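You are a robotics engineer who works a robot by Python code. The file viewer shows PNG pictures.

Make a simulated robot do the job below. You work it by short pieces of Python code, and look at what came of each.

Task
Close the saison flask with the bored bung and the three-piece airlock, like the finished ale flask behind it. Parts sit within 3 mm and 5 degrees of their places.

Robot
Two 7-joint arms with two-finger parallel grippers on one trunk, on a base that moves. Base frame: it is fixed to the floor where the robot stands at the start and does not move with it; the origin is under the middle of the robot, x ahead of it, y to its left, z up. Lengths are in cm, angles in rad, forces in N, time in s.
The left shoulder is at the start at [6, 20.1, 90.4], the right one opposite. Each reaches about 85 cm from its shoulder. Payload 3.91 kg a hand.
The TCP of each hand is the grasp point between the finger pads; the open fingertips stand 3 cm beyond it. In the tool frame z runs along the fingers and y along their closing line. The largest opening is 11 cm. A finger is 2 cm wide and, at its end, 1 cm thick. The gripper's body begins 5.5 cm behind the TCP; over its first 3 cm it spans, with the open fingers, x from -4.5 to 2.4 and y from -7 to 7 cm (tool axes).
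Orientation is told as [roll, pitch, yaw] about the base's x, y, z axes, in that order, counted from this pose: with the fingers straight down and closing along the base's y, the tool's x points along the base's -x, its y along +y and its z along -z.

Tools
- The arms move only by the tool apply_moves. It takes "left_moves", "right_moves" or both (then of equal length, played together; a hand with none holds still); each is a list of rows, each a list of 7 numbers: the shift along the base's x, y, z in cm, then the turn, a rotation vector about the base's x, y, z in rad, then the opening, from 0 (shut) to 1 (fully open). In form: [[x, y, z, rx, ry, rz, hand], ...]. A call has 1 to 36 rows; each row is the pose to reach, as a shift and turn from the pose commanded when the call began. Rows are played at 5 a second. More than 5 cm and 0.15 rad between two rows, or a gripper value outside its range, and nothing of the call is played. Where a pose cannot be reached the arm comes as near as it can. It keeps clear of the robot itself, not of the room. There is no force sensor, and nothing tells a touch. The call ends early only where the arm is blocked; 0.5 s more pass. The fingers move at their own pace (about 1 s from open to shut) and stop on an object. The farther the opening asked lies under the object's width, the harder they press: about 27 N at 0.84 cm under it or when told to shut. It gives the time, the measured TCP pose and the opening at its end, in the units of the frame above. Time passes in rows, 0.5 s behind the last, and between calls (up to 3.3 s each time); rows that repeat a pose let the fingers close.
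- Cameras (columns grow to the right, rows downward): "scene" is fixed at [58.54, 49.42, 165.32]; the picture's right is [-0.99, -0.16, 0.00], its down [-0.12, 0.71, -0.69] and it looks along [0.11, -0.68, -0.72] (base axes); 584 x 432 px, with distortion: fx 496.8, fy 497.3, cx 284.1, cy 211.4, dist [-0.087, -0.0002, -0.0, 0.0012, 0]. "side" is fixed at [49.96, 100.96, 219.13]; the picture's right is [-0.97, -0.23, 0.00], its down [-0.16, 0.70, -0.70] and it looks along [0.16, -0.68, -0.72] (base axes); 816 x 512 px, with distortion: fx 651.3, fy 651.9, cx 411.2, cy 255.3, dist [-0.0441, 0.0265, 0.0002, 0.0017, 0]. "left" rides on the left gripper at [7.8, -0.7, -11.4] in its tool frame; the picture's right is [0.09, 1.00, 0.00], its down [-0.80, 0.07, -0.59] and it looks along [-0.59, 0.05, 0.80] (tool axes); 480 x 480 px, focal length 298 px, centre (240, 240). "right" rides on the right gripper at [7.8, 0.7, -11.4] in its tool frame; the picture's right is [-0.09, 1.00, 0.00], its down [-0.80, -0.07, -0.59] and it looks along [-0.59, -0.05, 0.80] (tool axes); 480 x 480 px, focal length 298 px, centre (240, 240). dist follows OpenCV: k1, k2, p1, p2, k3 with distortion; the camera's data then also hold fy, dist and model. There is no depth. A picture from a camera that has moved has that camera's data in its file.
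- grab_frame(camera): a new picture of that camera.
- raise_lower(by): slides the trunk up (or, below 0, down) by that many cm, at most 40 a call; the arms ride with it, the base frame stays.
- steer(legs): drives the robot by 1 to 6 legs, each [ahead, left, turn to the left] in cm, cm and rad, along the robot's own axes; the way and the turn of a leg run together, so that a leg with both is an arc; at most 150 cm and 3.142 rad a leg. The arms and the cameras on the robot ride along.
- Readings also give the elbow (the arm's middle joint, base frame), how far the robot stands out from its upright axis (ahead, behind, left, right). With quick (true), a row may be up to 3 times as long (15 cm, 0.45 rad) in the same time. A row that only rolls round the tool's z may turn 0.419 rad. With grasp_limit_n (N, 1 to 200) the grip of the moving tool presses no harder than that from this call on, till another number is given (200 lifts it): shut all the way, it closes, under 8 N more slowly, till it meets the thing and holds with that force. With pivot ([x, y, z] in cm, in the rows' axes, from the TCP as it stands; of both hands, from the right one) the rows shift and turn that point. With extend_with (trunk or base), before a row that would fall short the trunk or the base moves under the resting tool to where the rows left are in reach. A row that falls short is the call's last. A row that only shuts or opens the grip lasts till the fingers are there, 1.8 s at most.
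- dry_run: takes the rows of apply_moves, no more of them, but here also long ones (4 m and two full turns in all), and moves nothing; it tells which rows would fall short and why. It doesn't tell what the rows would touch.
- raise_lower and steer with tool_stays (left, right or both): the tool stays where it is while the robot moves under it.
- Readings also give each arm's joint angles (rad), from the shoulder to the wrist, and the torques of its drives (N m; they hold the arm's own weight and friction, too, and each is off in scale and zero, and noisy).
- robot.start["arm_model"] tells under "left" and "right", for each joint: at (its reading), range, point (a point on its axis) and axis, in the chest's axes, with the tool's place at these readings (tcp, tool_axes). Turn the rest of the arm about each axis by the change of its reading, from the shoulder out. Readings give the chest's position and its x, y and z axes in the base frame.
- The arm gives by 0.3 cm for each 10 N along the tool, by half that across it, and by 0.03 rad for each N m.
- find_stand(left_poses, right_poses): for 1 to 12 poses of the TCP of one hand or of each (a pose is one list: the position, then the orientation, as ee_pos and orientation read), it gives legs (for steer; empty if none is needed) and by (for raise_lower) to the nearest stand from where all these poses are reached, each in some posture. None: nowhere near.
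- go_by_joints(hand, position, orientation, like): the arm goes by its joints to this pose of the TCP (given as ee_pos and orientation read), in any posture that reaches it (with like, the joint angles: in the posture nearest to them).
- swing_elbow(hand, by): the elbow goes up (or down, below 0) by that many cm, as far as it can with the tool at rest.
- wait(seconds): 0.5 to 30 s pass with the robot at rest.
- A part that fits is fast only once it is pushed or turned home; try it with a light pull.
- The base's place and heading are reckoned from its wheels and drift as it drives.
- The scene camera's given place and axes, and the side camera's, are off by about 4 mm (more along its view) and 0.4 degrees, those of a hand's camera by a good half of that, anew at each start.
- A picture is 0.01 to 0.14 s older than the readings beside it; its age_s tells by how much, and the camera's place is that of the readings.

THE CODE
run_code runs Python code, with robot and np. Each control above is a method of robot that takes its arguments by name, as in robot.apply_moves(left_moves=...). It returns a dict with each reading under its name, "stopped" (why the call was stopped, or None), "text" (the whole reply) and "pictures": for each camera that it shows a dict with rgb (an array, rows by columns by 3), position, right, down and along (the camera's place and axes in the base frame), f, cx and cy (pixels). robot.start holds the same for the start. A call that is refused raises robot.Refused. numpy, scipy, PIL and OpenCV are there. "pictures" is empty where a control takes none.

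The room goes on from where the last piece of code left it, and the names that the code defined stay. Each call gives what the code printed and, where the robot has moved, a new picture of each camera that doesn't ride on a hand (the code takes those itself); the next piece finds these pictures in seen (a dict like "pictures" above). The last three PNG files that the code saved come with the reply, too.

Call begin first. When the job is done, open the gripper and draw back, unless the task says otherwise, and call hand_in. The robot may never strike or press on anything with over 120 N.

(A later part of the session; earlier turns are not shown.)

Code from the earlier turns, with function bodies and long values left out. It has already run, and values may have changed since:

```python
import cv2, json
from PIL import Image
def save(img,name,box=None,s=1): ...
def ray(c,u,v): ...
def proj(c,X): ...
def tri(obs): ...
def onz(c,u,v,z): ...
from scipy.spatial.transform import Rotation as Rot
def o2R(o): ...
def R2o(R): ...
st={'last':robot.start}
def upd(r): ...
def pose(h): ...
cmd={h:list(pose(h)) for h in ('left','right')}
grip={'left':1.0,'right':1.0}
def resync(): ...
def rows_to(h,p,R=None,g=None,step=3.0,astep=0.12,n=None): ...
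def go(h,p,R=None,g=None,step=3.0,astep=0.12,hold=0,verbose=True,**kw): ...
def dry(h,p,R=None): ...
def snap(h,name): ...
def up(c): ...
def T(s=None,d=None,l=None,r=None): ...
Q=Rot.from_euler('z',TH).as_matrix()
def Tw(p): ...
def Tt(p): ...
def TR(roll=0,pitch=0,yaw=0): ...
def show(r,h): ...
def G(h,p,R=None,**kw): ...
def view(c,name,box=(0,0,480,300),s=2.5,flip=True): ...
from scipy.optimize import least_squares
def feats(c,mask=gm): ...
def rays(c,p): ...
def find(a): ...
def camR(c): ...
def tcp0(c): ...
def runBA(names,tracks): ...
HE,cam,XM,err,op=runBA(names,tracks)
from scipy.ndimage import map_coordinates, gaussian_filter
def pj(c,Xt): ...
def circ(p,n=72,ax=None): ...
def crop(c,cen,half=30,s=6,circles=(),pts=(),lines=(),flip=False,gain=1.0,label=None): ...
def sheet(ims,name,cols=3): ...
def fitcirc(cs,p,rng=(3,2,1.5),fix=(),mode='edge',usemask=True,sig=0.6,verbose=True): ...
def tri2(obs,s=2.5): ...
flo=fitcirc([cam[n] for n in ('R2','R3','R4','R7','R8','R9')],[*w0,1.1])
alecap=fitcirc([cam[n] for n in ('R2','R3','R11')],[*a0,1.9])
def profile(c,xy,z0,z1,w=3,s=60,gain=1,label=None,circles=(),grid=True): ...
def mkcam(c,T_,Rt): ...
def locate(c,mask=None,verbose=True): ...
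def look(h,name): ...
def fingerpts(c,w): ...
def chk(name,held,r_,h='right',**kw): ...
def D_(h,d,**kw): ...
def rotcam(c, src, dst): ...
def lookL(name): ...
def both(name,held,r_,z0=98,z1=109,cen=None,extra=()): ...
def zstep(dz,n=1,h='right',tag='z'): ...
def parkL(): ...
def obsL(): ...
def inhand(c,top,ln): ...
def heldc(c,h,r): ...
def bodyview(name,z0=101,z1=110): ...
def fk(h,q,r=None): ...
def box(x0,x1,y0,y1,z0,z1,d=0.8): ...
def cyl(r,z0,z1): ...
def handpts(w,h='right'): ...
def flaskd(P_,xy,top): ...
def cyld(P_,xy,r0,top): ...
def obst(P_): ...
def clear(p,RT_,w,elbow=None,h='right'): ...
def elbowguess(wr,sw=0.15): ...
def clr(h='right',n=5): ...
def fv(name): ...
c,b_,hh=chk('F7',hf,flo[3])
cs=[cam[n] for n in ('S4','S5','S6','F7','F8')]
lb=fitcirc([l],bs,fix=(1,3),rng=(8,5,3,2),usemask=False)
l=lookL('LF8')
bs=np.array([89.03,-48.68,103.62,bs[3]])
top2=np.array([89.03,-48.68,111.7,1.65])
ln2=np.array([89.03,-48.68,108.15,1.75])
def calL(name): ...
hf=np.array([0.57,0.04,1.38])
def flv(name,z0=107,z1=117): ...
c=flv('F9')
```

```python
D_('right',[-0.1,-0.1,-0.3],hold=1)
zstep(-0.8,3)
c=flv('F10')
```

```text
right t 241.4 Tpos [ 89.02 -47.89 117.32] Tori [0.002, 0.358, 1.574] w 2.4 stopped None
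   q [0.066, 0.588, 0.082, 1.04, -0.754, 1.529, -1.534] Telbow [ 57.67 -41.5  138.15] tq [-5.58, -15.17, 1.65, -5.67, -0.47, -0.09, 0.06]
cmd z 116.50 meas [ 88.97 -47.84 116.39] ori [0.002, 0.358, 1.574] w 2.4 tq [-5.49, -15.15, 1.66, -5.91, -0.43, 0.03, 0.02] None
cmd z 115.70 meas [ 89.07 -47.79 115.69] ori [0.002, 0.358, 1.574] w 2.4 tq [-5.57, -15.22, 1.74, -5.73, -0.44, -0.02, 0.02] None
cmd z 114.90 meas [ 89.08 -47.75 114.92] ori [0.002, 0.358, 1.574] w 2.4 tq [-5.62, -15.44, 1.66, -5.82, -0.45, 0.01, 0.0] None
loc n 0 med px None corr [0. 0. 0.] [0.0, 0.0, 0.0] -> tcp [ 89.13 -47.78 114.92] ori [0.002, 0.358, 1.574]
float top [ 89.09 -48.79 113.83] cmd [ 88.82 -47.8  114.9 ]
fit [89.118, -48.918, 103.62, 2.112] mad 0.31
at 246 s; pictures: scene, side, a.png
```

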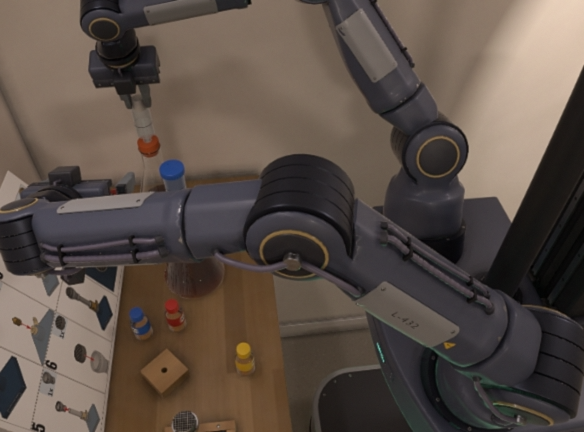

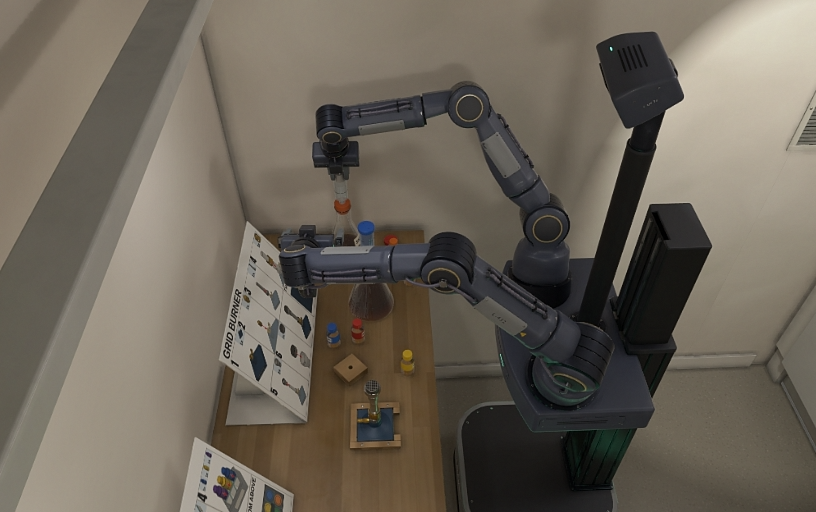

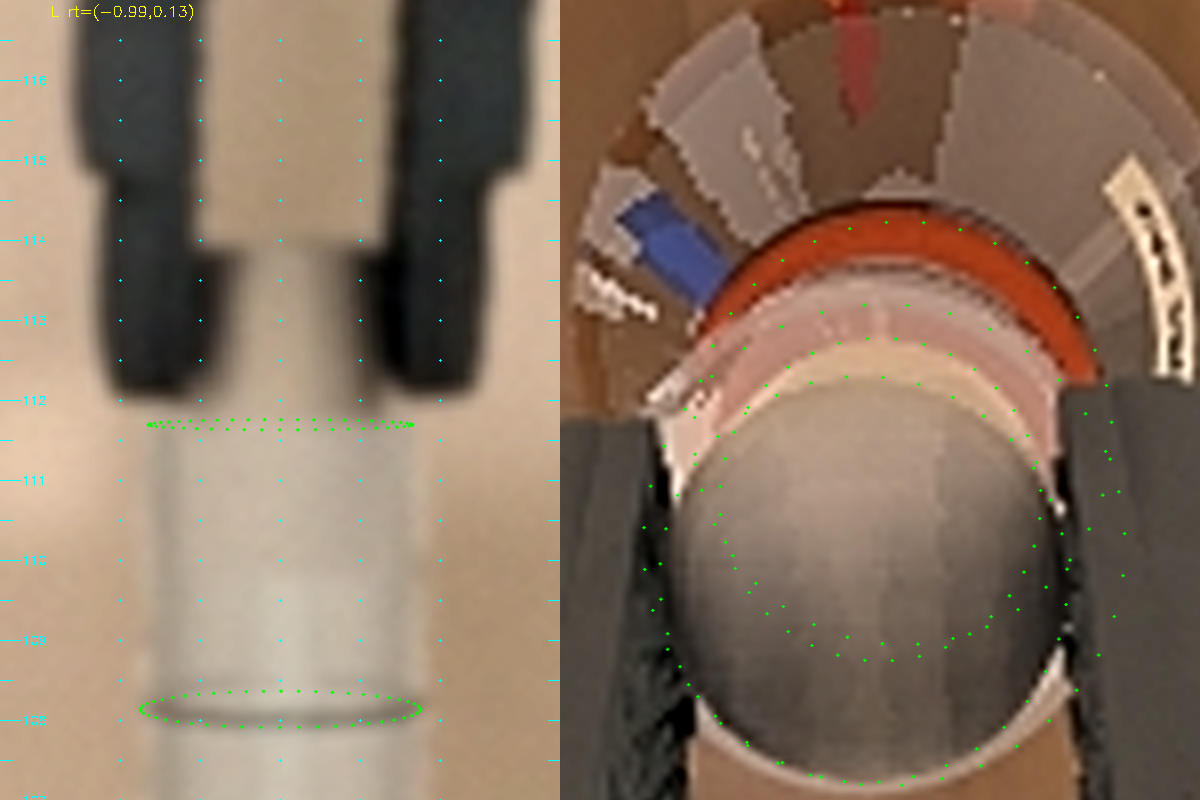

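```python
r=upd(robot.apply_moves(right_moves=[[0,0,0,0,0,0,g] for g in (0.2,0.22,0.24,0.26,0.3,0.34,0.34,0.34)]));grip['right']=0.34;show(r,'right')
D_('right',[0,0,4],step=0.8,hold=1)
c=look('right','F11');l=lookL('LF11')
Image.fromarray(np.hstack([profile(l,bs,102,113,3.5,80,2,'L',[top2]),crop(c,top2[:3],(45,55),8,[top2],gain=1.3)])).save('a.png')
```

```text
right t 249.2 Tpos [ 89.04 -47.76 114.87] Tori [-0.0, 0.361, 1.575] w 3.71 stopped None
   q [0.079, 0.597, 0.075, 1.103, -0.759, 1.463, -1.499] Telbow [ 57.73 -41.62 138.09] tq [-5.35, -14.92, 1.69, -5.89, -0.45, 0.01, 0.01]
right t 250.5 Tpos [ 88.95 -47.95 118.96] Tori [-0.0, 0.361, 1.577] w 3.71 stopped None
   q [0.052, 0.586, 0.079, 0.998, -0.756, 1.566, -1.557] Telbow [ 57.41 -41.12 138.66] tq [-5.85, -15.35, 1.63, -5.57, -0.44, 0.08, -0.02]
loc n 0 med px None corr [0. 0. 0.] [0.0, 0.0, 0.0] -> tcp [ 89.01 -47.88 118.89] ori [-0.0, 0.361, 1.577]
at 251 s; pictures: scene, side, a.png
```

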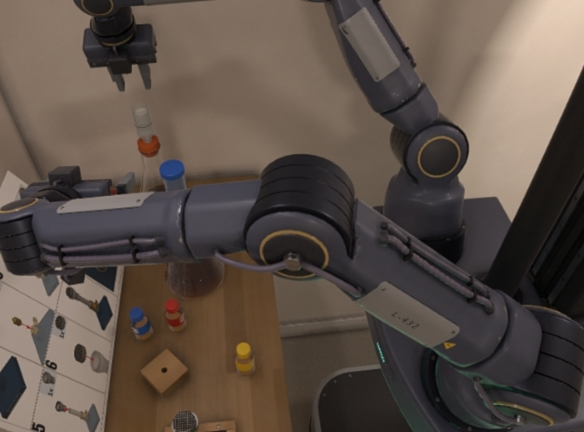

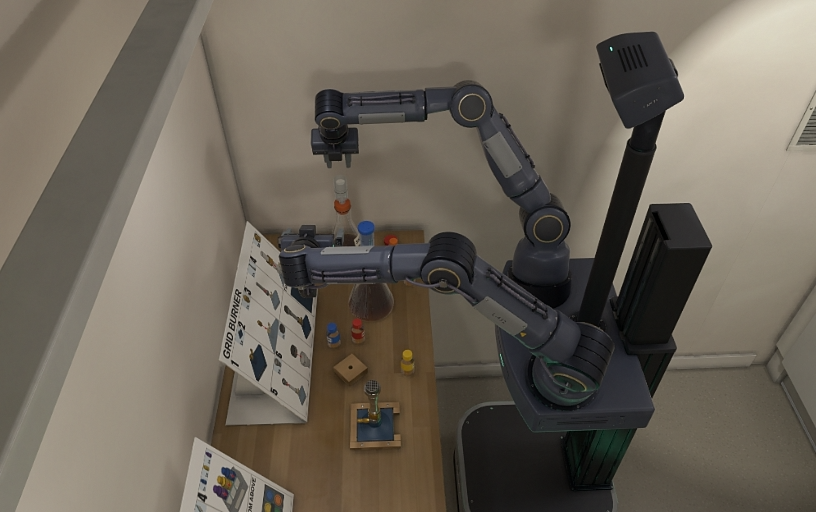

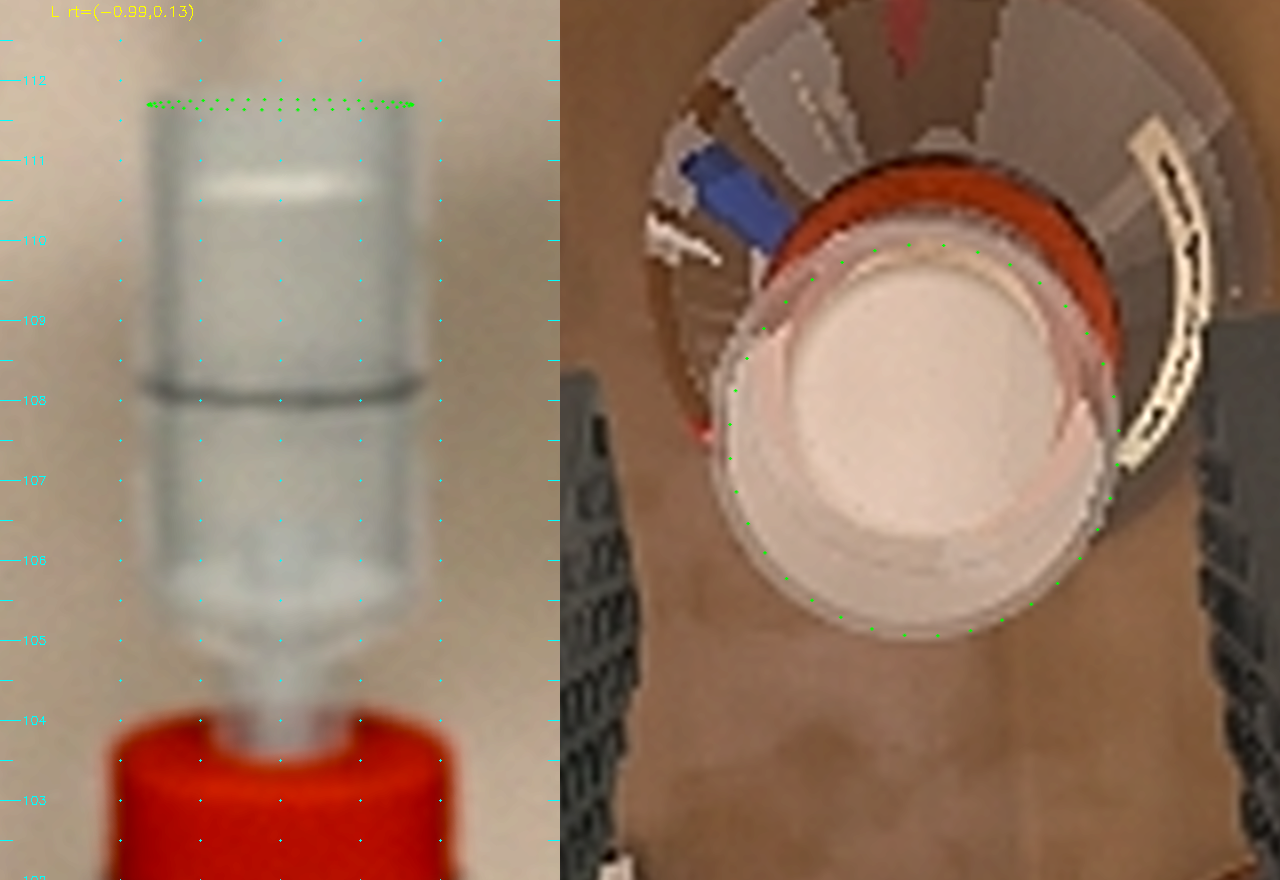

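```python
def floatoff(c):
    t=fitcirc([c],top2,mode='light',fix=(2,3),usemask=False,rng=(4,2.5,1.5),verbose=False)
    f_=fitcirc([c],[t[0],t[1],t[2]-1.15,1.19],fix=(2,3),usemask=False,rng=(3,2,1.5),verbose=False)
    print('rim',t[:2],'float-rim',f_[:2]-t[:2]);return t,f_
t1,f1=floatoff(c);i1=crop(c,t1[:3],40,6,[t1,f1],gain=1.5)
G('right',[88,-47,124],step=1.5)
G('right',[87,-46,123],TR(0,0,0),astep=0.12)
G('right',[89,-48.7,119],TR(0,0,0),step=1.5,hold=1)
c=look('right','F12');t2,f2=floatoff(c);i2=crop(c,t2[:3],40,6,[t2,f2],gain=1.5)
sheet([i1,i2],'b.png',2)
G('right',[86,-47,123],step=2)
G('right',[72,-47,120],TR(0,-0.1,0),step=2,hold=1);look('right','K1')
G('right',[71,-48,105],TR(0,-0.15,-0.15),step=1.5,hold=1);clr();look('right','K2')
view(cam['K2'],'a.png')
```

```text
rim [ 89.17 -48.88] float-rim [-0.15 -0.  ]
right t 251.7 Tpos [ 88.28 -46.95 124.04] Tori [-0.0, 0.361, 1.575] w 3.71 stopped None
   q [-0.003, 0.565, 0.08, 0.885, -0.761, 1.7, -1.604] Telbow [ 56.69 -40.29 139.42] tq [-5.57, -13.62, 1.33, -5.89, -0.5, 0.03, 0.0]
right t 255.0 Tpos [ 87.28 -45.98 122.92] Tori [0.004, 0.001, -0.003] w 3.71 stopped None
   q [0.077, 0.552, -0.003, 0.826, -0.349, 1.724, -0.14] Telbow [ 56.45 -41.62 138.77] tq [-5.67, -14.01, 1.41, -5.61, -0.09, -0.05, -0.04]
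right t 256.4 Tpos [ 89.14 -48.89 119.06] Tori [0.002, 0.001, 0.001] w 3.71 stopped None
   q [0.148, 0.628, -0.012, 0.792, -0.337, 1.656, -0.199] Telbow [ 58.32 -42.5  137.06] tq [-5.68, -15.12, 1.21, -6.36, -0.05, 0.1, -0.02]
loc n 67 med px 0.45 corr [-0.06  0.08 -0.06] [-0.0008, 0.0022, -0.0001] -> tcp [ 89.21 -48.79 119.  ] ori [0.0018, 0.0033, 0.0009]
rim [ 89.05 -48.67] float-rim [-0.06 -0.13]
right t 257.5 Tpos [ 86.26 -47.11 122.96] Tori [0.001, 0.001, 0.001] w 3.71 stopped None
   q [0.096, 0.517, -0.01, 0.869, -0.346, 1.709, -0.162] Telbow [ 55.55 -42.32 139.41] tq [-4.82, -13.59, 1.51, -6.26, 0.06, 0.11, -0.05]
right t 259.6 Tpos [ 72.08 -46.98 119.92] Tori [0.002, -0.103, 0.002] w 3.71 stopped None
   q [0.15, 0.012, -0.037, 1.614, -0.328, 1.353, -0.162] Telbow [ 39.04 -42.42 144.17] tq [-2.74, -6.76, 1.89, -6.32, 0.0, 0.01, 0.04]
loc n 55 med px 0.38 corr [ 0.01 -0.07  0.03] [-0.0017, -0.001, 0.0025] -> tcp [ 72.18 -47.12 119.95] ori [0.0001, -0.1035, 0.0047]
right t 262.3 Tpos [ 71.19 -48.18 104.96] Tori [0.005, -0.154, -0.149] w 3.71 stopped None
   q [0.253, 0.126, -0.138, 1.965, -0.367, 0.798, -0.044] Telbow [ 42.82 -42.89 143.55] tq [-3.0, -8.8, 1.65, -5.02, 0.0, -0.08, 0.02]
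clear [(5.6, 'rail', 'wall'), (7.6, 'j6', 'wall'), (8.2, 'fore', 'wall'), (8.3, 'fing', 'wall'), (8.5, 'box', 'wall')]
loc n 9 med px 0.92 corr [-0.01 -0.05 -0.01] [-0.0025, 0.0002, 0.0005] -> tcp [ 71.15 -48.15 104.95] ori [0.0025, -0.1536, -0.1481]
at 262 s; pictures: scene, side, b.png, a.png
```

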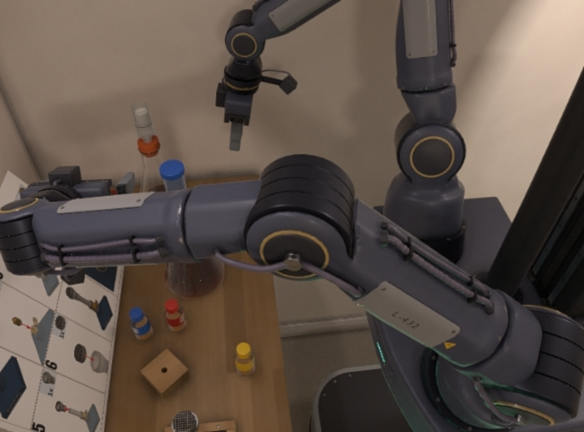

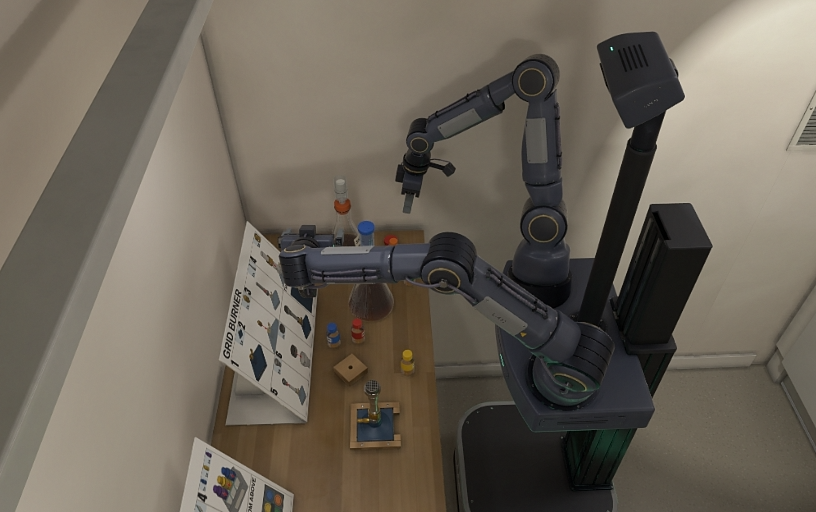

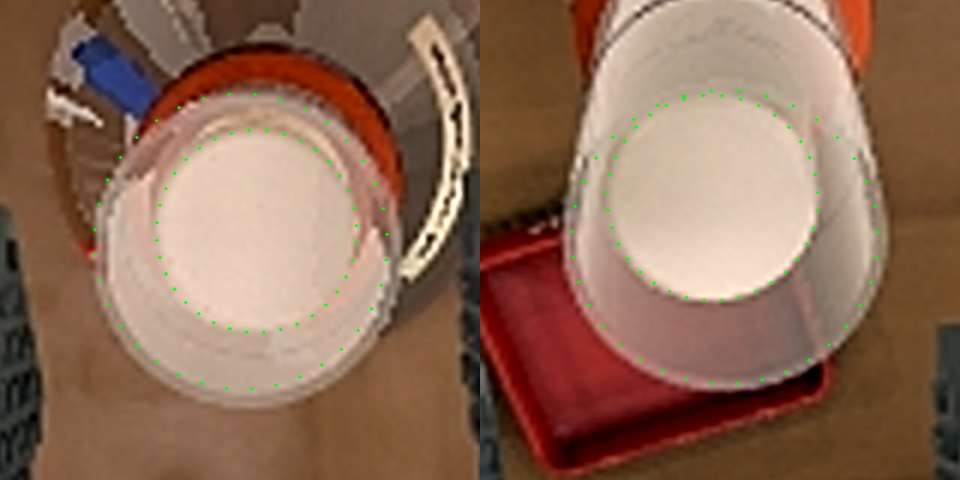

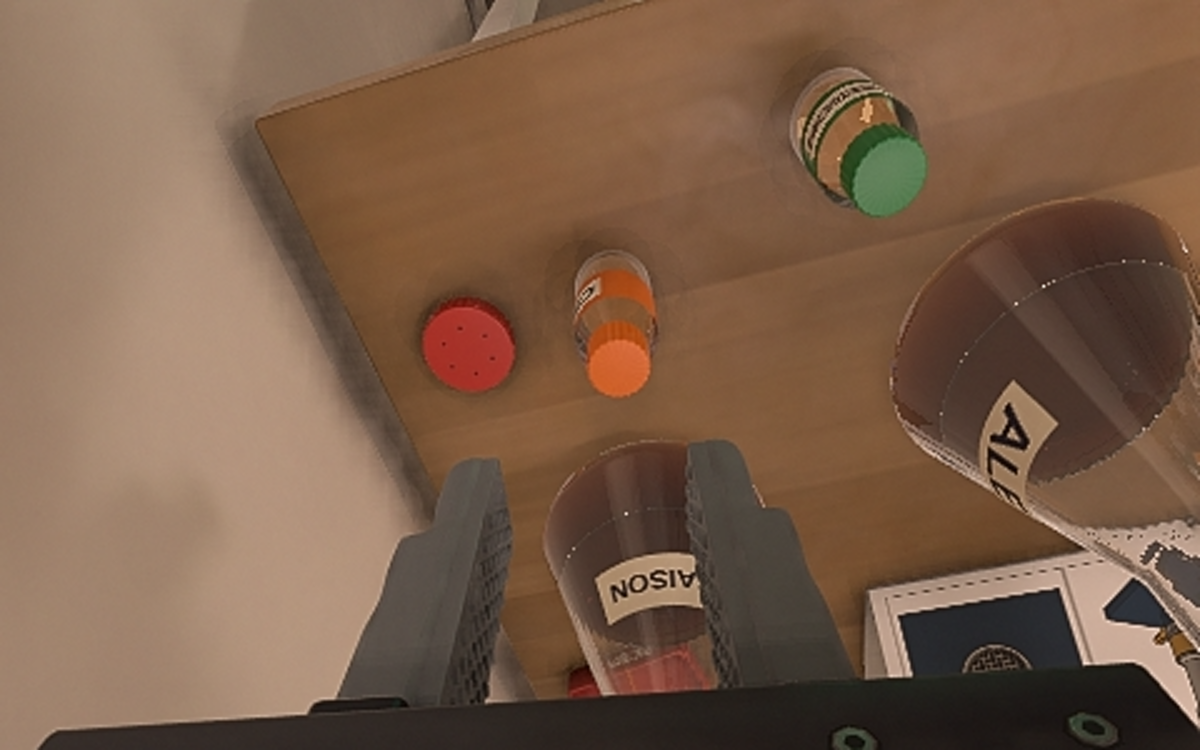

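```python
k0=tri2([('K2',468,348),('R4',388,225),('F7',470*1.25,96*1.25)])
cap=fitcirc([cam[n] for n in ('K1','K2','R4','F7')],[*k0,1.98],usemask=False)
o0=tri2([('K2',618,367),('R4',489,230),('F7',485*1.25,175*1.25)])
g0=tri2([('K2',889,176),('R4',664,123),('F7',553*1.25,313*1.25)])
c0=tri2([('K2',256,123),('R4',255,27),('F7',597*1.25,15*1.25)])
def hray(n,u,v):
    o,d=ray(cam[n],(u+.5)/2.5-.5,(v+.5)/2.5-.5);o=Tt(o);d=Tt(d);return o[:2],d[:2]/np.linalg.norm(d[:2])
obs=[('R3',392,540),('R3',360,700),('R11',352,180),('R11',408,680),('R12',(40+620/5)*2.5,900/5*2.5),('R12',(40+650/5)*2.5,1180/5*2.5)]
A=[];B=[]
for ob in obs:
    o,d=hray(*ob);n=np.array([-d[1],d[0]]);A.append(n);B.append(n@o)
print('room corner',np.linalg.lstsq(np.array(A),np.array(B),rcond=None)[0])
print('at x=116.5:',[ (B[i]-A[i][0]*116.5)/A[i][1] for i in range(len(A))])
print('table back corner',tri2([('R3',406,479),('R4',457,680),('R11',357,84)]))
sheet([crop(cam[n],cap[:3],30,7,[cap,[*cap[:2],82.12,2.03]]) for n in ('K1','K2','F7')],'a.png')
```

```text
[ 76.2  -54.89  83.27] [0.02, 0.03, 0.01]
fit [76.243, -54.868, 83.372, 1.994] mad 0.29
[ 75.45 -48.05  89.33] [0.06, 0.15, 0.09]
[ 71.23 -38.5   89.29] [0.06, 0.05, 0.02]
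[ 66.29 -59.51  82.63] [0.05, 0.06, 0.01]
room corner [117.66 -59.66]
at x=116.5: [np.float64(-58.89988151801864), np.float64(-59.40206787267003), np.float64(-58.652118440947426), np.float64(-58.840465910967055), np.float64(-59.35246412147935), np.float64(-59.02006619330831)]
[120.03 -59.85  81.26] [0.19, 0.36, 0.51]
table back corner [120.03 -59.85  81.26]
at 262 s; pictures: a.png
```

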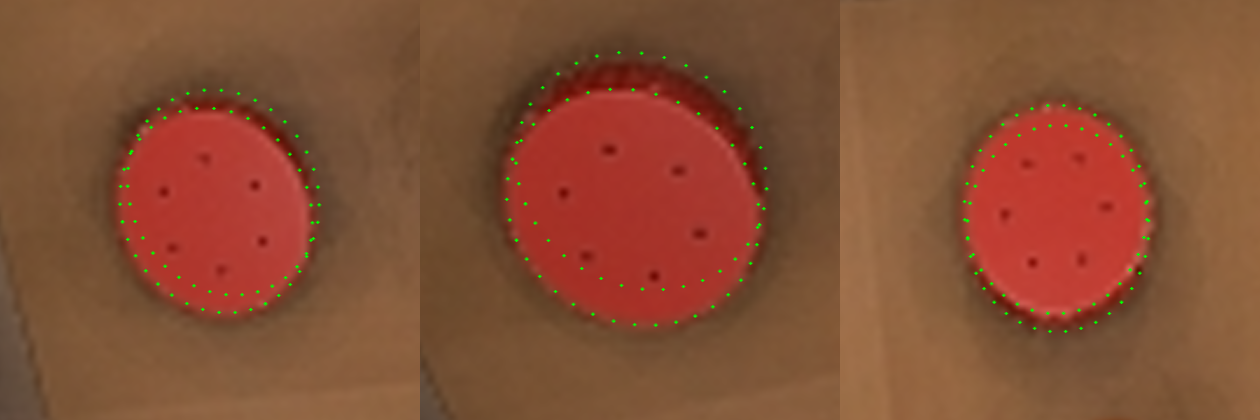

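```python
WALL=-59.7;cap=np.array([76.22,-54.88,83.25,2.0])
for yaw in (-1.57,-1.4,-1.7):
  for pit in (-0.1,-0.15,-0.2):
    RT_=o2R([0,pit,yaw]);p=np.array([cap[0],cap[1],82.3])-3*RT_[:,2]
    print(yaw,pit,clear(p,RT_,5.6,elbowguess(p-20.5*RT_[:,2]))[:5])
RK=TR(0,-0.16,-1.57);RKt=Q.T@RK;pk=np.array([cap[0],cap[1],82.3])-3*RKt[:,2];print(pk)
G('right',[72,-46,112],TR(0,-0.15,-0.15),g=0.52)
G('right',[73,-46,112],RK);clr()
dry('right',Tw([pk[0],pk[1],100]),RK)
G('right',[pk[0]-0.15,pk[1]+1.5,102],RK,step=1.5,hold=1);clr()
dry('right',Tw(pk),RK)
c=look('right','K3');view(c,'a.png')
```

```text
-1.57 -0.1 [(1.1, 'box', 'wall'), (2.1, 'rail', 'orange'), (2.4, 'j6', 'wall'), (2.6, 'wrist', 'wall'), (3.0, 'fore', 'wall')]
-1.57 -0.15 [(1.6, 'box', 'wall'), (1.7, 'rail', 'orange'), (2.9, 'rail', 'saison'), (3.3, 'wrist', 'wall'), (3.4, 'fing', 'orange')]
-1.57 -0.2 [(1.2, 'rail', 'orange'), (2.1, 'box', 'wall'), (2.8, 'rail', 'saison'), (3.0, 'fing', 'orange'), (3.8, 'fing', 'saison')]
-1.4 -0.1 [(0.7, 'box', 'wall'), (2.1, 'rail', 'orange'), (2.2, 'rail', 'wall'), (2.3, 'j6', 'wall'), (2.7, 'wrist', 'wall')]
-1.4 -0.15 [(1.2, 'box', 'wall'), (1.7, 'rail', 'orange'), (2.7, 'rail', 'wall'), (3.2, 'fing', 'wall'), (3.3, 'fing', 'orange')]
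-1.4 -0.2 [(1.2, 'rail', 'orange'), (1.6, 'box', 'wall'), (3.0, 'fing', 'orange'), (3.1, 'rail', 'wall'), (3.2, 'fing', 'wall')]
-1.7 -0.1 [(0.8, 'box', 'wall'), (2.0, 'rail', 'orange'), (2.3, 'j6', 'wall'), (2.5, 'rail', 'wall'), (2.7, 'wrist', 'wall')]
-1.7 -0.15 [(1.3, 'box', 'wall'), (1.6, 'rail', 'orange'), (2.9, 'fing', 'orange'), (2.9, 'rail', 'saison'), (2.9, 'rail', 'wall')]
-1.7 -0.2 [(1.1, 'rail', 'orange'), (1.7, 'box', 'wall'), (2.6, 'fing', 'orange'), (2.6, 'rail', 'saison'), (3.3, 'fing', 'wall')]
[ 76.22 -54.4   85.26]
right t 263.3 Tpos [ 72.09 -45.97 112.  ] Tori [0.005, -0.151, -0.151] w 5.7 stopped None
   q [0.164, 0.038, -0.075, 1.85, -0.367, 1.038, 0.037] Telbow [ 40.16 -42.49 143.91] tq [-2.44, -7.45, 1.83, -5.9, 0.09, -0.07, -0.04]
right t 266.0 Tpos [ 73.35 -46.14 112.02] Tori [-0.009, -0.159, -1.573] w 5.7 stopped None
   q [0.03, 0.155, -0.115, 1.756, -0.524, 1.208, 1.613] Telbow [ 43.87 -41.95 143.69] tq [-3.12, -8.48, 1.96, -5.41, -0.17, -0.09, 0.03]
clear [(9.1, 'fing', 'saison'), (9.4, 'rail', 'saison'), (9.7, 'cam', 'ale'), (10.0, 'box', 'wall'), (11.7, 'wrist', 'wall')]
every row is in reach
right t 268.4 Tpos [ 76.18 -52.9  101.96] Tori [-0.003, -0.16, -1.571] w 5.7 stopped None
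   q [0.216, 0.394, -0.199, 1.693, -0.503, 0.922, 1.456] Telbow [ 51.31 -43.47 140.88] tq [-3.72, -11.52, 1.2, -5.19, -0.1, -0.05, -0.03]
clear [(3.2, 'box', 'wall'), (4.5, 'rail', 'saison'), (4.9, 'wrist', 'wall'), (5.3, 'fing', 'wall'), (5.3, 'j6', 'wall')]
every row is in reach
loc n 0 med px None corr [0. 0. 0.] [0.0, 0.0, 0.0] -> tcp [ 76.19 -52.92 101.96] ori [-0.003, -0.16, -1.571]
at 268 s; pictures: scene, side, a.png
```

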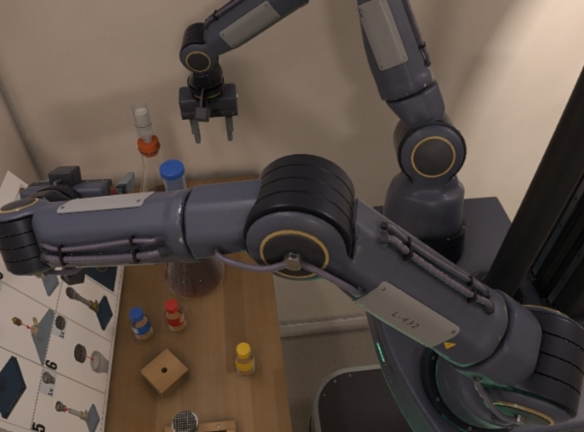

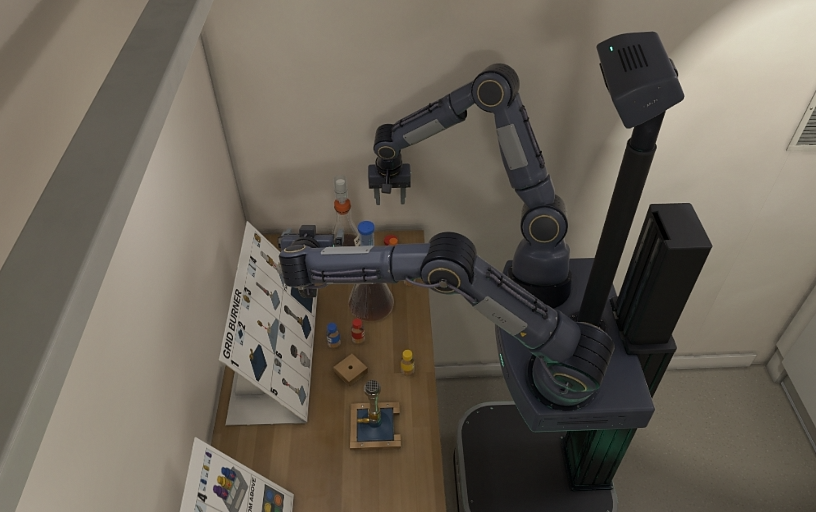

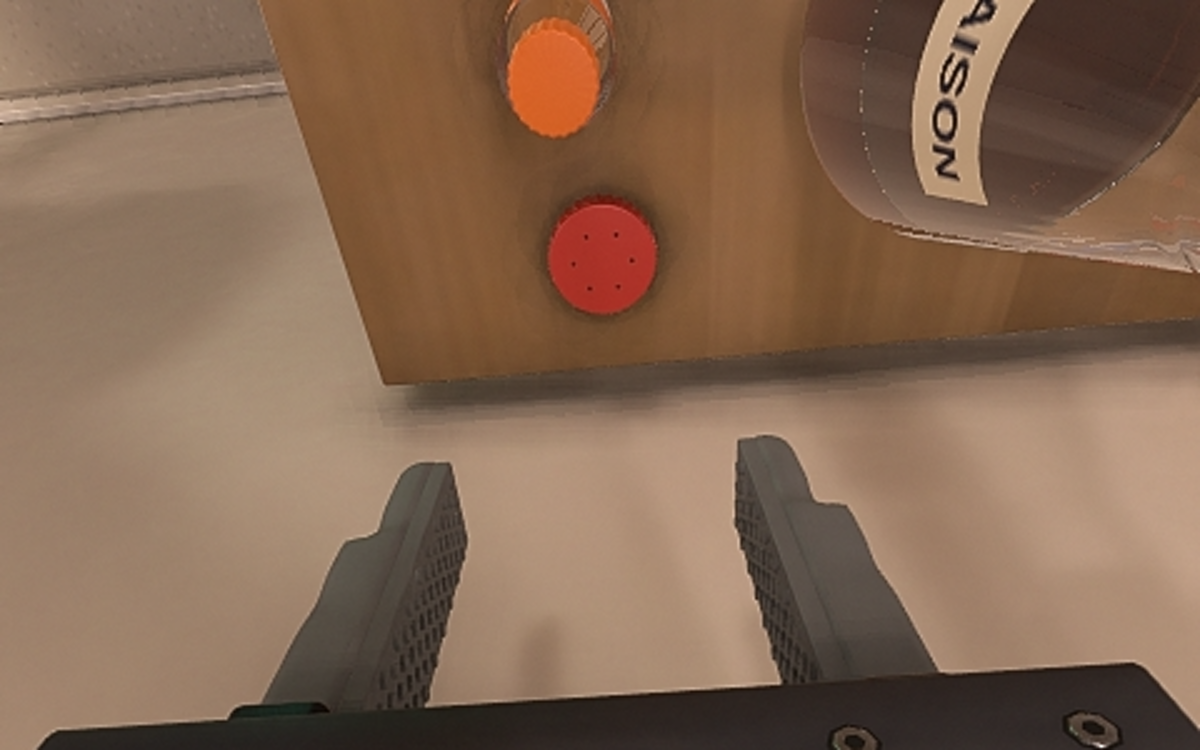

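```python
def holes(c,cen,rr=1.08):
    im=c['rgb'].astype(float)[...,0];dog=gaussian_filter(im,2.2)-gaussian_filter(im,0.8)
    u=pj(c,circ([*cen[:3],rr*1.4],48));m=np.zeros((480,480),np.uint8);cv2.fillPoly(m,[np.round(u).astype(np.int32)],1)
    u=pj(c,circ([*cen[:3],rr*0.55],48));cv2.fillPoly(m,[np.round(u).astype(np.int32)],0)
    d=dog*m;out=[]
    for k in range(6):
        y,x=np.unravel_index(d.argmax(),d.shape);w=np.maximum(dog[y-2:y+3,x-2:x+3]-0.25*dog[y,x],0);yy,xx=np.mgrid[-2:3,-2:3]
        out.append([x+(w*xx).sum()/w.sum(),y+(w*yy).sum()/w.sum()]);d[y-3:y+4,x-3:x+4]=0
    return np.array(out)
def holefit(cs,cen,rr=1.08,free=(0,1,2,3,4)):
    H=[holes(c,cen,rr) for c in cs]
    def model(p):
        a=p[4]+np.arange(6)*np.pi/3;P_=np.c_[p[3]*np.cos(a),p[3]*np.sin(a),np.zeros(6)]
        return P_@Rot.from_rotvec([p[5],p[6],0]).as_matrix().T+p[:3]
    def res(p):
        o=[]
        for c,h in zip(cs,H):
            u=pj(c,model(p));j=np.linalg.norm(u[None]-h[:,None],axis=2).argmin(1);o.append((u[j]-h).ravel())
        return np.concatenate(o)
    best=None;free=list(free)
    for a in np.arange(0,1.04,0.2):
        p=np.array([*cen[:3],rr,a,0,0])
        def f(x):
            q=p.copy();q[free]=x;return res(q)
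        r=least_squares(f,p[free],loss='soft_l1',f_scale=0.3)
        if best is None or r.cost<best[0]: p[free]=r.x;best=(r.cost,p.copy(),np.abs(r.fun).mean())
    print('holes',np.round(best[1],3).tolist(),'err',round(best[2],2));return best[1]
G('right',[pk[0]-0.12,pk[1]+0.3,93],step=1,hold=1);clr();look('right','K4')
G('right',[pk[0]-0.12,pk[1]+0.05,87.5],step=0.7,hold=1);clr();c=look('right','K5')
hp=holefit([cam[n] for n in ('K2','K3','K4','K5','F7')],cap)
for n in ('K3','K4','K5'): holefit([cam[n]],hp,hp[3],free=(0,1,4))
print('tips centre',c['tcpT']+3*c['RT'][:,2])
Image.fromarray(crop(c,(240,170),(120,100),4,[[*hp[:3],2.0]],pts=fingerpts(c,5.7))).save('a.png')
```

```text
right t 270.8 Tpos [ 76.22 -54.24  93.07] Tori [-0.003, -0.16, -1.571] w 5.7 stopped None
   q [0.312, 0.579, -0.208, 1.717, -0.548, 0.689, 1.496] Telbow [ 56.15 -45.48 136.87] tq [-4.63, -14.35, 0.89, -3.65, -0.17, -0.05, 0.0]
clear [(1.9, 'box', 'wall'), (3.6, 'wrist', 'wall'), (3.9, 'j6', 'wall'), (4.0, 'fing', 'wall'), (4.0, 'rail', 'wall')]
loc n 0 med px None corr [0. 0. 0.] [0.0, 0.0, 0.0] -> tcp [ 76.26 -54.25  93.03] ori [-0.003, -0.16, -1.571]
right t 272.7 Tpos [ 76.25 -54.38  87.38] Tori [-0.005, -0.159, -1.57] w 5.7 stopped None
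   q [0.337, 0.714, -0.239, 1.7, -0.564, 0.562, 1.524] Telbow [ 59.74 -46.06 134.09] tq [-5.16, -14.96, 0.5, -3.24, -0.15, -0.05, 0.05]
clear [(1.7, 'box', 'wall'), (3.2, 'rail', 'orange'), (3.4, 'rail', 'saison'), (3.5, 'wrist', 'wall'), (3.6, 'fing', 'orange')]
loc n 0 med px None corr [0. 0. 0.] [0.0, 0.0, 0.0] -> tcp [ 76.32 -54.42  87.38] ori [-0.005, -0.159, -1.57]
holes [76.458, -55.016, 82.816, 1.12, -0.027, 0.0, 0.0] err 0.57
holes [76.479, -54.867, 82.816, 1.12, -0.025, 0.0, 0.0] err 0.09
holes [76.475, -55.08, 82.816, 1.12, -0.032, 0.0, 0.0] err 0.05
holes [76.441, -54.995, 82.816, 1.12, -0.027, 0.0, 0.0] err 0.04
tips centre [ 76.3  -54.89  84.41]
at 273 s; pictures: scene, side, a.png
```

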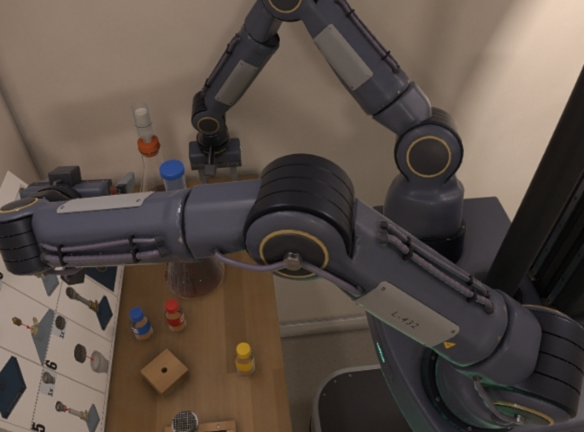

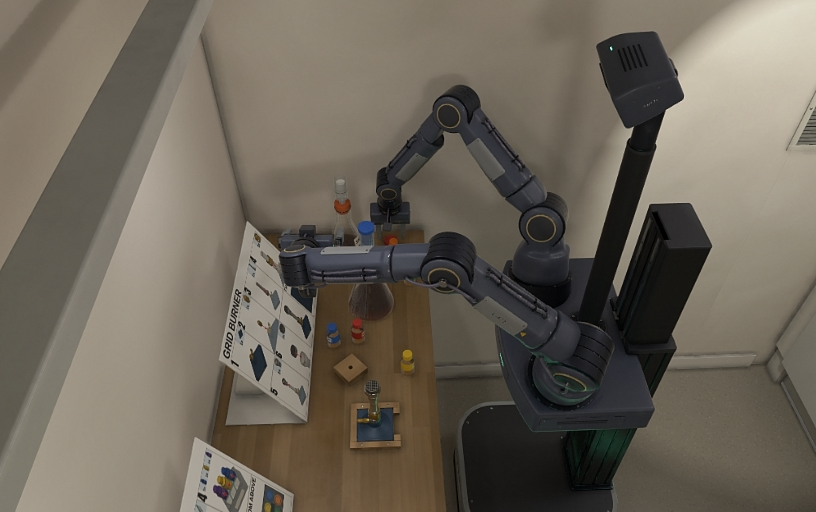

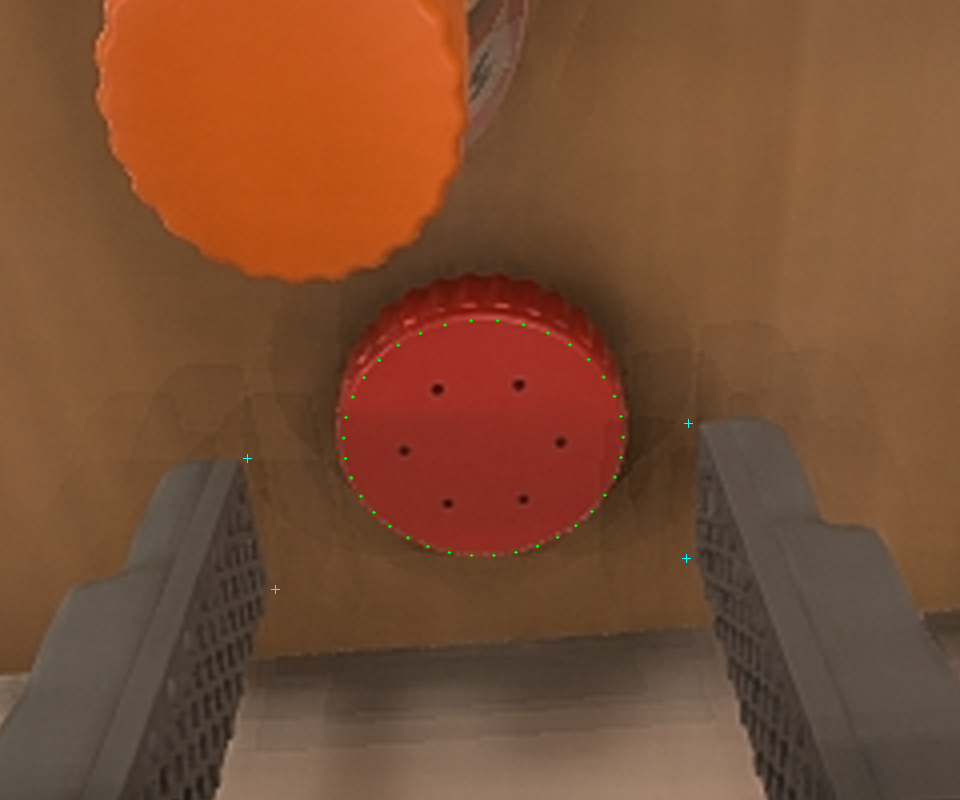

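```python
def holes(c,cen,rr=1.08):
    im=c['rgb'].astype(float).max(2);dog=gaussian_filter(im,2.2)-gaussian_filter(im,0.8)
    u=pj(c,circ([*cen[:3],rr*1.4],48));m=np.zeros((480,480),np.uint8);cv2.fillPoly(m,[np.round(u).astype(np.int32)],1)
    u=pj(c,circ([*cen[:3],rr*0.55],48));cv2.fillPoly(m,[np.round(u).astype(np.int32)],0)
    d=dog*m;out=[]
    for k in range(6):
        y,x=np.unravel_index(d.argmax(),d.shape);w=np.maximum(dog[y-2:y+3,x-2:x+3]-0.25*dog[y,x],0);yy,xx=np.mgrid[-2:3,-2:3]
        out.append([x+(w*xx).sum()/w.sum(),y+(w*yy).sum()/w.sum()]);d[y-3:y+4,x-3:x+4]=0
    return np.array(out)
ah=holefit([cam[n] for n in ('R2','R3','F0')],alecap)
holefit([cam[n] for n in ('K3','K4','K5')],hp)
for n in ('K2','K3','K4','K5'): holefit([cam[n]],hp,ah[3],free=(0,1,2,4))
```

```text
holes [81.998, -30.176, 111.88, 1.102, 0.095, 0.0, 0.0] err 0.1
holes [76.473, -54.767, 83.162, 1.098, 1.02, 0.0, 0.0] err 0.51
holes [76.331, -54.944, 83.226, 1.102, -0.026, 0.0, 0.0] err 0.04
holes [76.482, -54.786, 83.025, 1.102, -1.072, 0.0, 0.0] err 0.04
holes [76.485, -54.876, 83.22, 1.102, -7.362, 0.0, 0.0] err 0.04
holes [76.453, -54.805, 83.095, 1.102, -0.027, 0.0, 0.0] err 0.03
at 273 s; pictures: none, as the robot has not moved
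```

```python
D_('right',[0.1,0.04,-1.7],step=0.3,hold=1);clr()
zstep(-0.15,3)
c=look('right','K6');h6=holefit([c],[76.45,-54.83,83.15],1.102,free=(0,1,2,4));print('tool',c['RT'].T@(h6[:3]-c['tcpT']))
Image.fromarray(crop(c,(240,170),(120,100),4,[[*h6[:3],2.0]],pts=fingerpts(c,5.7))).save('a.png')
```

```text
right t 274.6 Tpos [ 76.27 -54.35  85.7 ] Tori [-0.005, -0.157, -1.57] w 5.7 stopped None
   q [0.34, 0.757, -0.25, 1.691, -0.567, 0.525, 1.536] Telbow [ 60.61 -46.14 132.85] tq [-5.17, -15.37, 0.25, -3.06, -0.18, -0.1, 0.04]
clear [(1.7, 'box', 'wall'), (1.8, 'rail', 'orange'), (2.9, 'rail', 'saison'), (3.3, 'fing', 'orange'), (3.5, 'wrist', 'wall')]
cmd z 85.65 meas [ 76.42 -54.36  85.72] ori [-0.004, -0.159, -1.568] w 5.7 tq [-4.79, -15.08, 0.45, -3.14, -0.12, -0.01, 0.0] None
cmd z 85.50 meas [ 76.33 -54.35  85.52] ori [-0.004, -0.159, -1.568] w 5.7 tq [-4.92, -14.89, 0.56, -3.13, -0.11, -0.02, 0.02] None
cmd z 85.35 meas [ 76.36 -54.32  85.21] ori [-0.004, -0.159, -1.568] w 5.7 tq [-4.79, -15.25, 0.52, -3.2, -0.09, 0.02, 0.01] None
loc n 0 med px None corr [0. 0. 0.] [0.0, 0.0, 0.0] -> tcp [ 76.34 -54.37  85.31] ori [-0.004, -0.159, -1.568]
holes [76.452, -54.845, 83.098, 1.102, 1.021, 0.0, 0.0] err 0.03
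tool [-0.12  0.12  2.26]
at 277 s; pictures: scene, side, a.png
```

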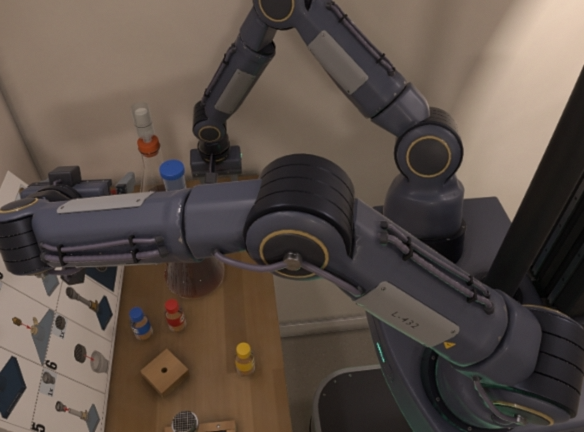

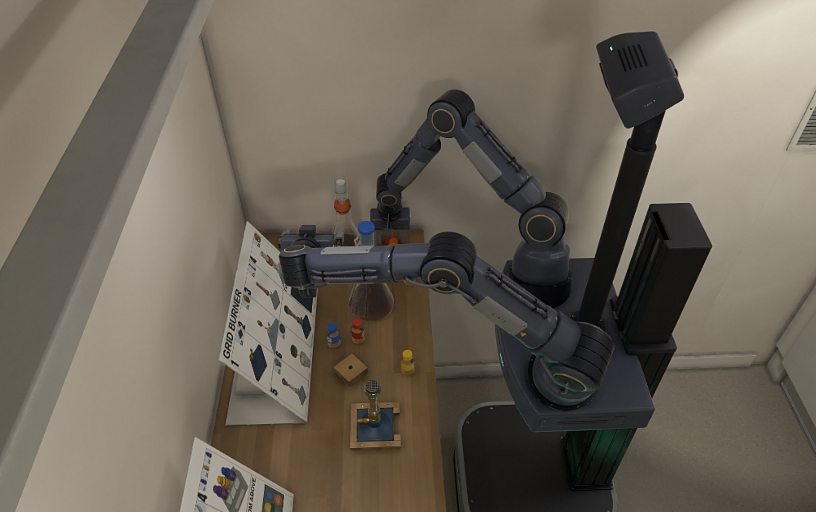

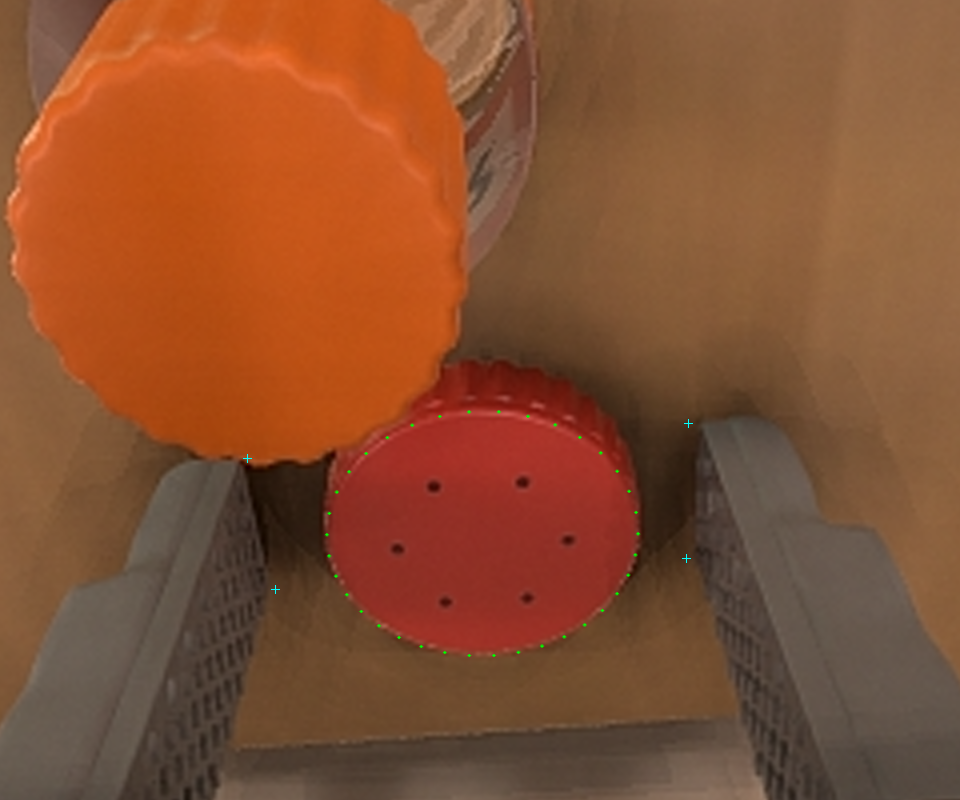

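```python
for i in range(5):
    zstep(-0.1,1)
    c=cam['K7']=locate(snap('right','K7'),verbose=False);h6=holefit([c],h6,1.102,free=(0,1,2,4));print('   tool',c['RT'].T@(h6[:3]-c['tcpT']))
    if st['last']['right_joint torques'][1]>-13.9: break
```

```text
cmd z 85.25 meas [ 76.42 -54.38  85.24] ori [-0.004, -0.159, -1.568] w 5.7 tq [-4.78, -15.25, 0.49, -3.25, -0.09, 0.0, -0.01] None
holes [76.505, -54.918, 83.126, 1.102, -7.356, 0.0, 0.0] err 0.03
   tool [-0.17  0.12  2.16]
cmd z 85.15 meas [ 76.35 -54.33  85.18] ori [-0.004, -0.159, -1.568] w 5.7 tq [-4.81, -15.12, 0.43, -3.05, -0.09, -0.01, 0.0] None
holes [76.469, -54.83, 83.232, 1.102, -0.025, 0.0, 0.0] err 0.03
   tool [-0.2   0.11  2.04]
cmd z 85.05 meas [ 76.36 -54.32  85.16] ori [-0.003, -0.16, -1.569] w 5.7 tq [-4.78, -14.48, 0.77, -2.61, -0.02, -0.13, 0.01] None
holes [76.458, -54.838, 83.225, 1.102, 1.022, 0.0, 0.0] err 0.04
   tool [-0.21  0.11  2.03]
cmd z 84.95 meas [ 76.36 -54.33  85.15] ori [-0.001, -0.156, -1.567] w 5.65 tq [-3.64, -13.62, 0.41, -2.79, -0.11, -0.22, -0.02] None
holes [76.551, -54.858, 83.065, 1.102, 1.021, 0.0, 0.0] err 0.04
   tool [-0.21  0.1   2.03]
at 280 s; pictures: scene, side
```

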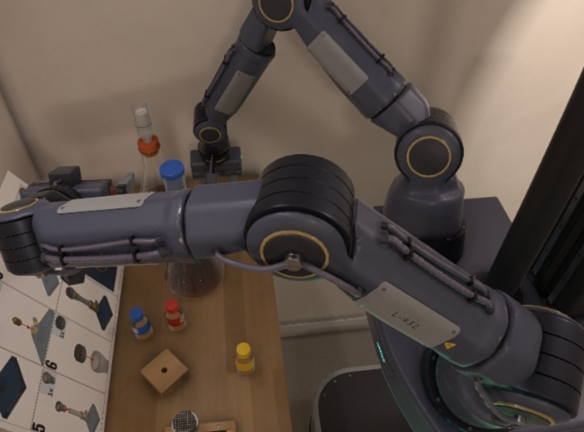

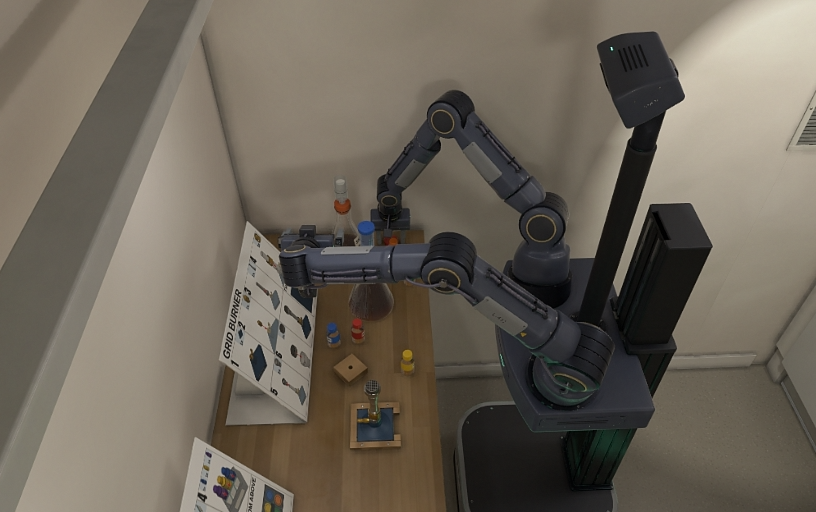

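```python
D_('right',[0.0,0,0.25],hold=1)
D_('right',[0.06,-0.08,0.0],hold=1)
D_('right',[0,0,0],g=0.42,hold=2)
D_('right',[0,0,0],g=0.0,hold=7,grasp_limit_n=15)
def capchk(name,guess=None,tilt=False):
    c=look('right',name);g=c['tcpT']+c['RT']@hk if guess is None else guess
    h=holefit([c],g,1.102,free=(0,1,2,4));t=c['RT'].T@(h[:3]-c['tcpT']);print('   tool',t)
    if tilt: holefit([c],g,1.102,free=(0,1,2,4,5,6))
    return c,h,t
c,h6,hk=capchk('K8',h6,True);i1=crop(c,(240,190),(70,60),5,[[*h6[:3],2.0]])
D_('right',[0,0,0.4],step=0.1,hold=1)
c,h6,t=capchk('K9',None,True)
sheet([i1,crop(c,(240,190),(70,60),5,[[*h6[:3],2.0]])],'a.png',2)
```

```text
right t 280.5 Tpos [ 76.37 -54.38  85.16] Tori [-0.003, -0.156, -1.567] w 5.68 stopped None
   q [0.344, 0.771, -0.253, 1.688, -0.565, 0.51, 1.534] Telbow [ 60.9  -46.27 132.38] tq [-4.66, -15.17, 0.12, -3.49, -0.18, 0.07, 0.01]
right t 281.2 Tpos [ 76.47 -54.51  85.17] Tori [-0.005, -0.159, -1.568] w 5.68 stopped None
   q [0.344, 0.773, -0.253, 1.682, -0.565, 0.517, 1.534] Telbow [ 60.9  -46.27 132.38] tq [-4.7, -14.76, 0.65, -3.33, -0.03, -0.04, -0.03]
right t 282.6 Tpos [ 76.45 -54.45  85.15] Tori [0.002, -0.158, -1.569] w 4.61 stopped None
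   q [0.344, 0.771, -0.253, 1.689, -0.565, 0.506, 1.536] Telbow [ 60.85 -46.18 132.35] tq [-4.87, -15.11, 0.54, -3.11, -0.08, -0.04, 0.02]
right t 285.0 Tpos [ 76.44 -54.47  85.14] Tori [0.001, -0.156, -1.569] w 3.97 stopped None
   q [0.346, 0.771, -0.251, 1.688, -0.564, 0.51, 1.532] Telbow [ 60.85 -46.18 132.35] tq [-4.86, -14.91, 0.56, -3.18, -0.08, -0.05, 0.0]
loc n 0 med px None corr [0. 0. 0.] [0.0, 0.0, 0.0] -> tcp [ 76.5  -54.46  85.14] ori [0.001, -0.156, -1.569]
holes [76.537, -54.882, 83.145, 1.102, 1.019, 0.0, 0.0] err 0.04
   tool [-0.11  0.03  2.04]
holes [76.539, -54.863, 83.169, 1.102, 1.019, 0.007, 0.0] err 0.03
right t 286.3 Tpos [ 76.35 -54.45  85.63] Tori [0.001, -0.156, -1.569] w 3.97 stopped None
   q [0.344, 0.761, -0.25, 1.689, -0.562, 0.517, 1.529] Telbow [ 60.52 -46.36 132.81] tq [-4.97, -14.93, 0.51, -3.29, -0.09, 0.02, 0.03]
loc n 0 med px None corr [0. 0. 0.] [0.0, 0.0, 0.0] -> tcp [ 76.41 -54.46  85.64] ori [0.001, -0.156, -1.569]
holes [76.449, -54.88, 83.651, 1.102, -0.028, 0.0, 0.0] err 0.04
   tool [-0.1   0.03  2.03]
holes [76.451, -54.863, 83.671, 1.102, -0.028, 0.006, 0.001] err 0.03
at 286 s; pictures: scene, side, a.png
```

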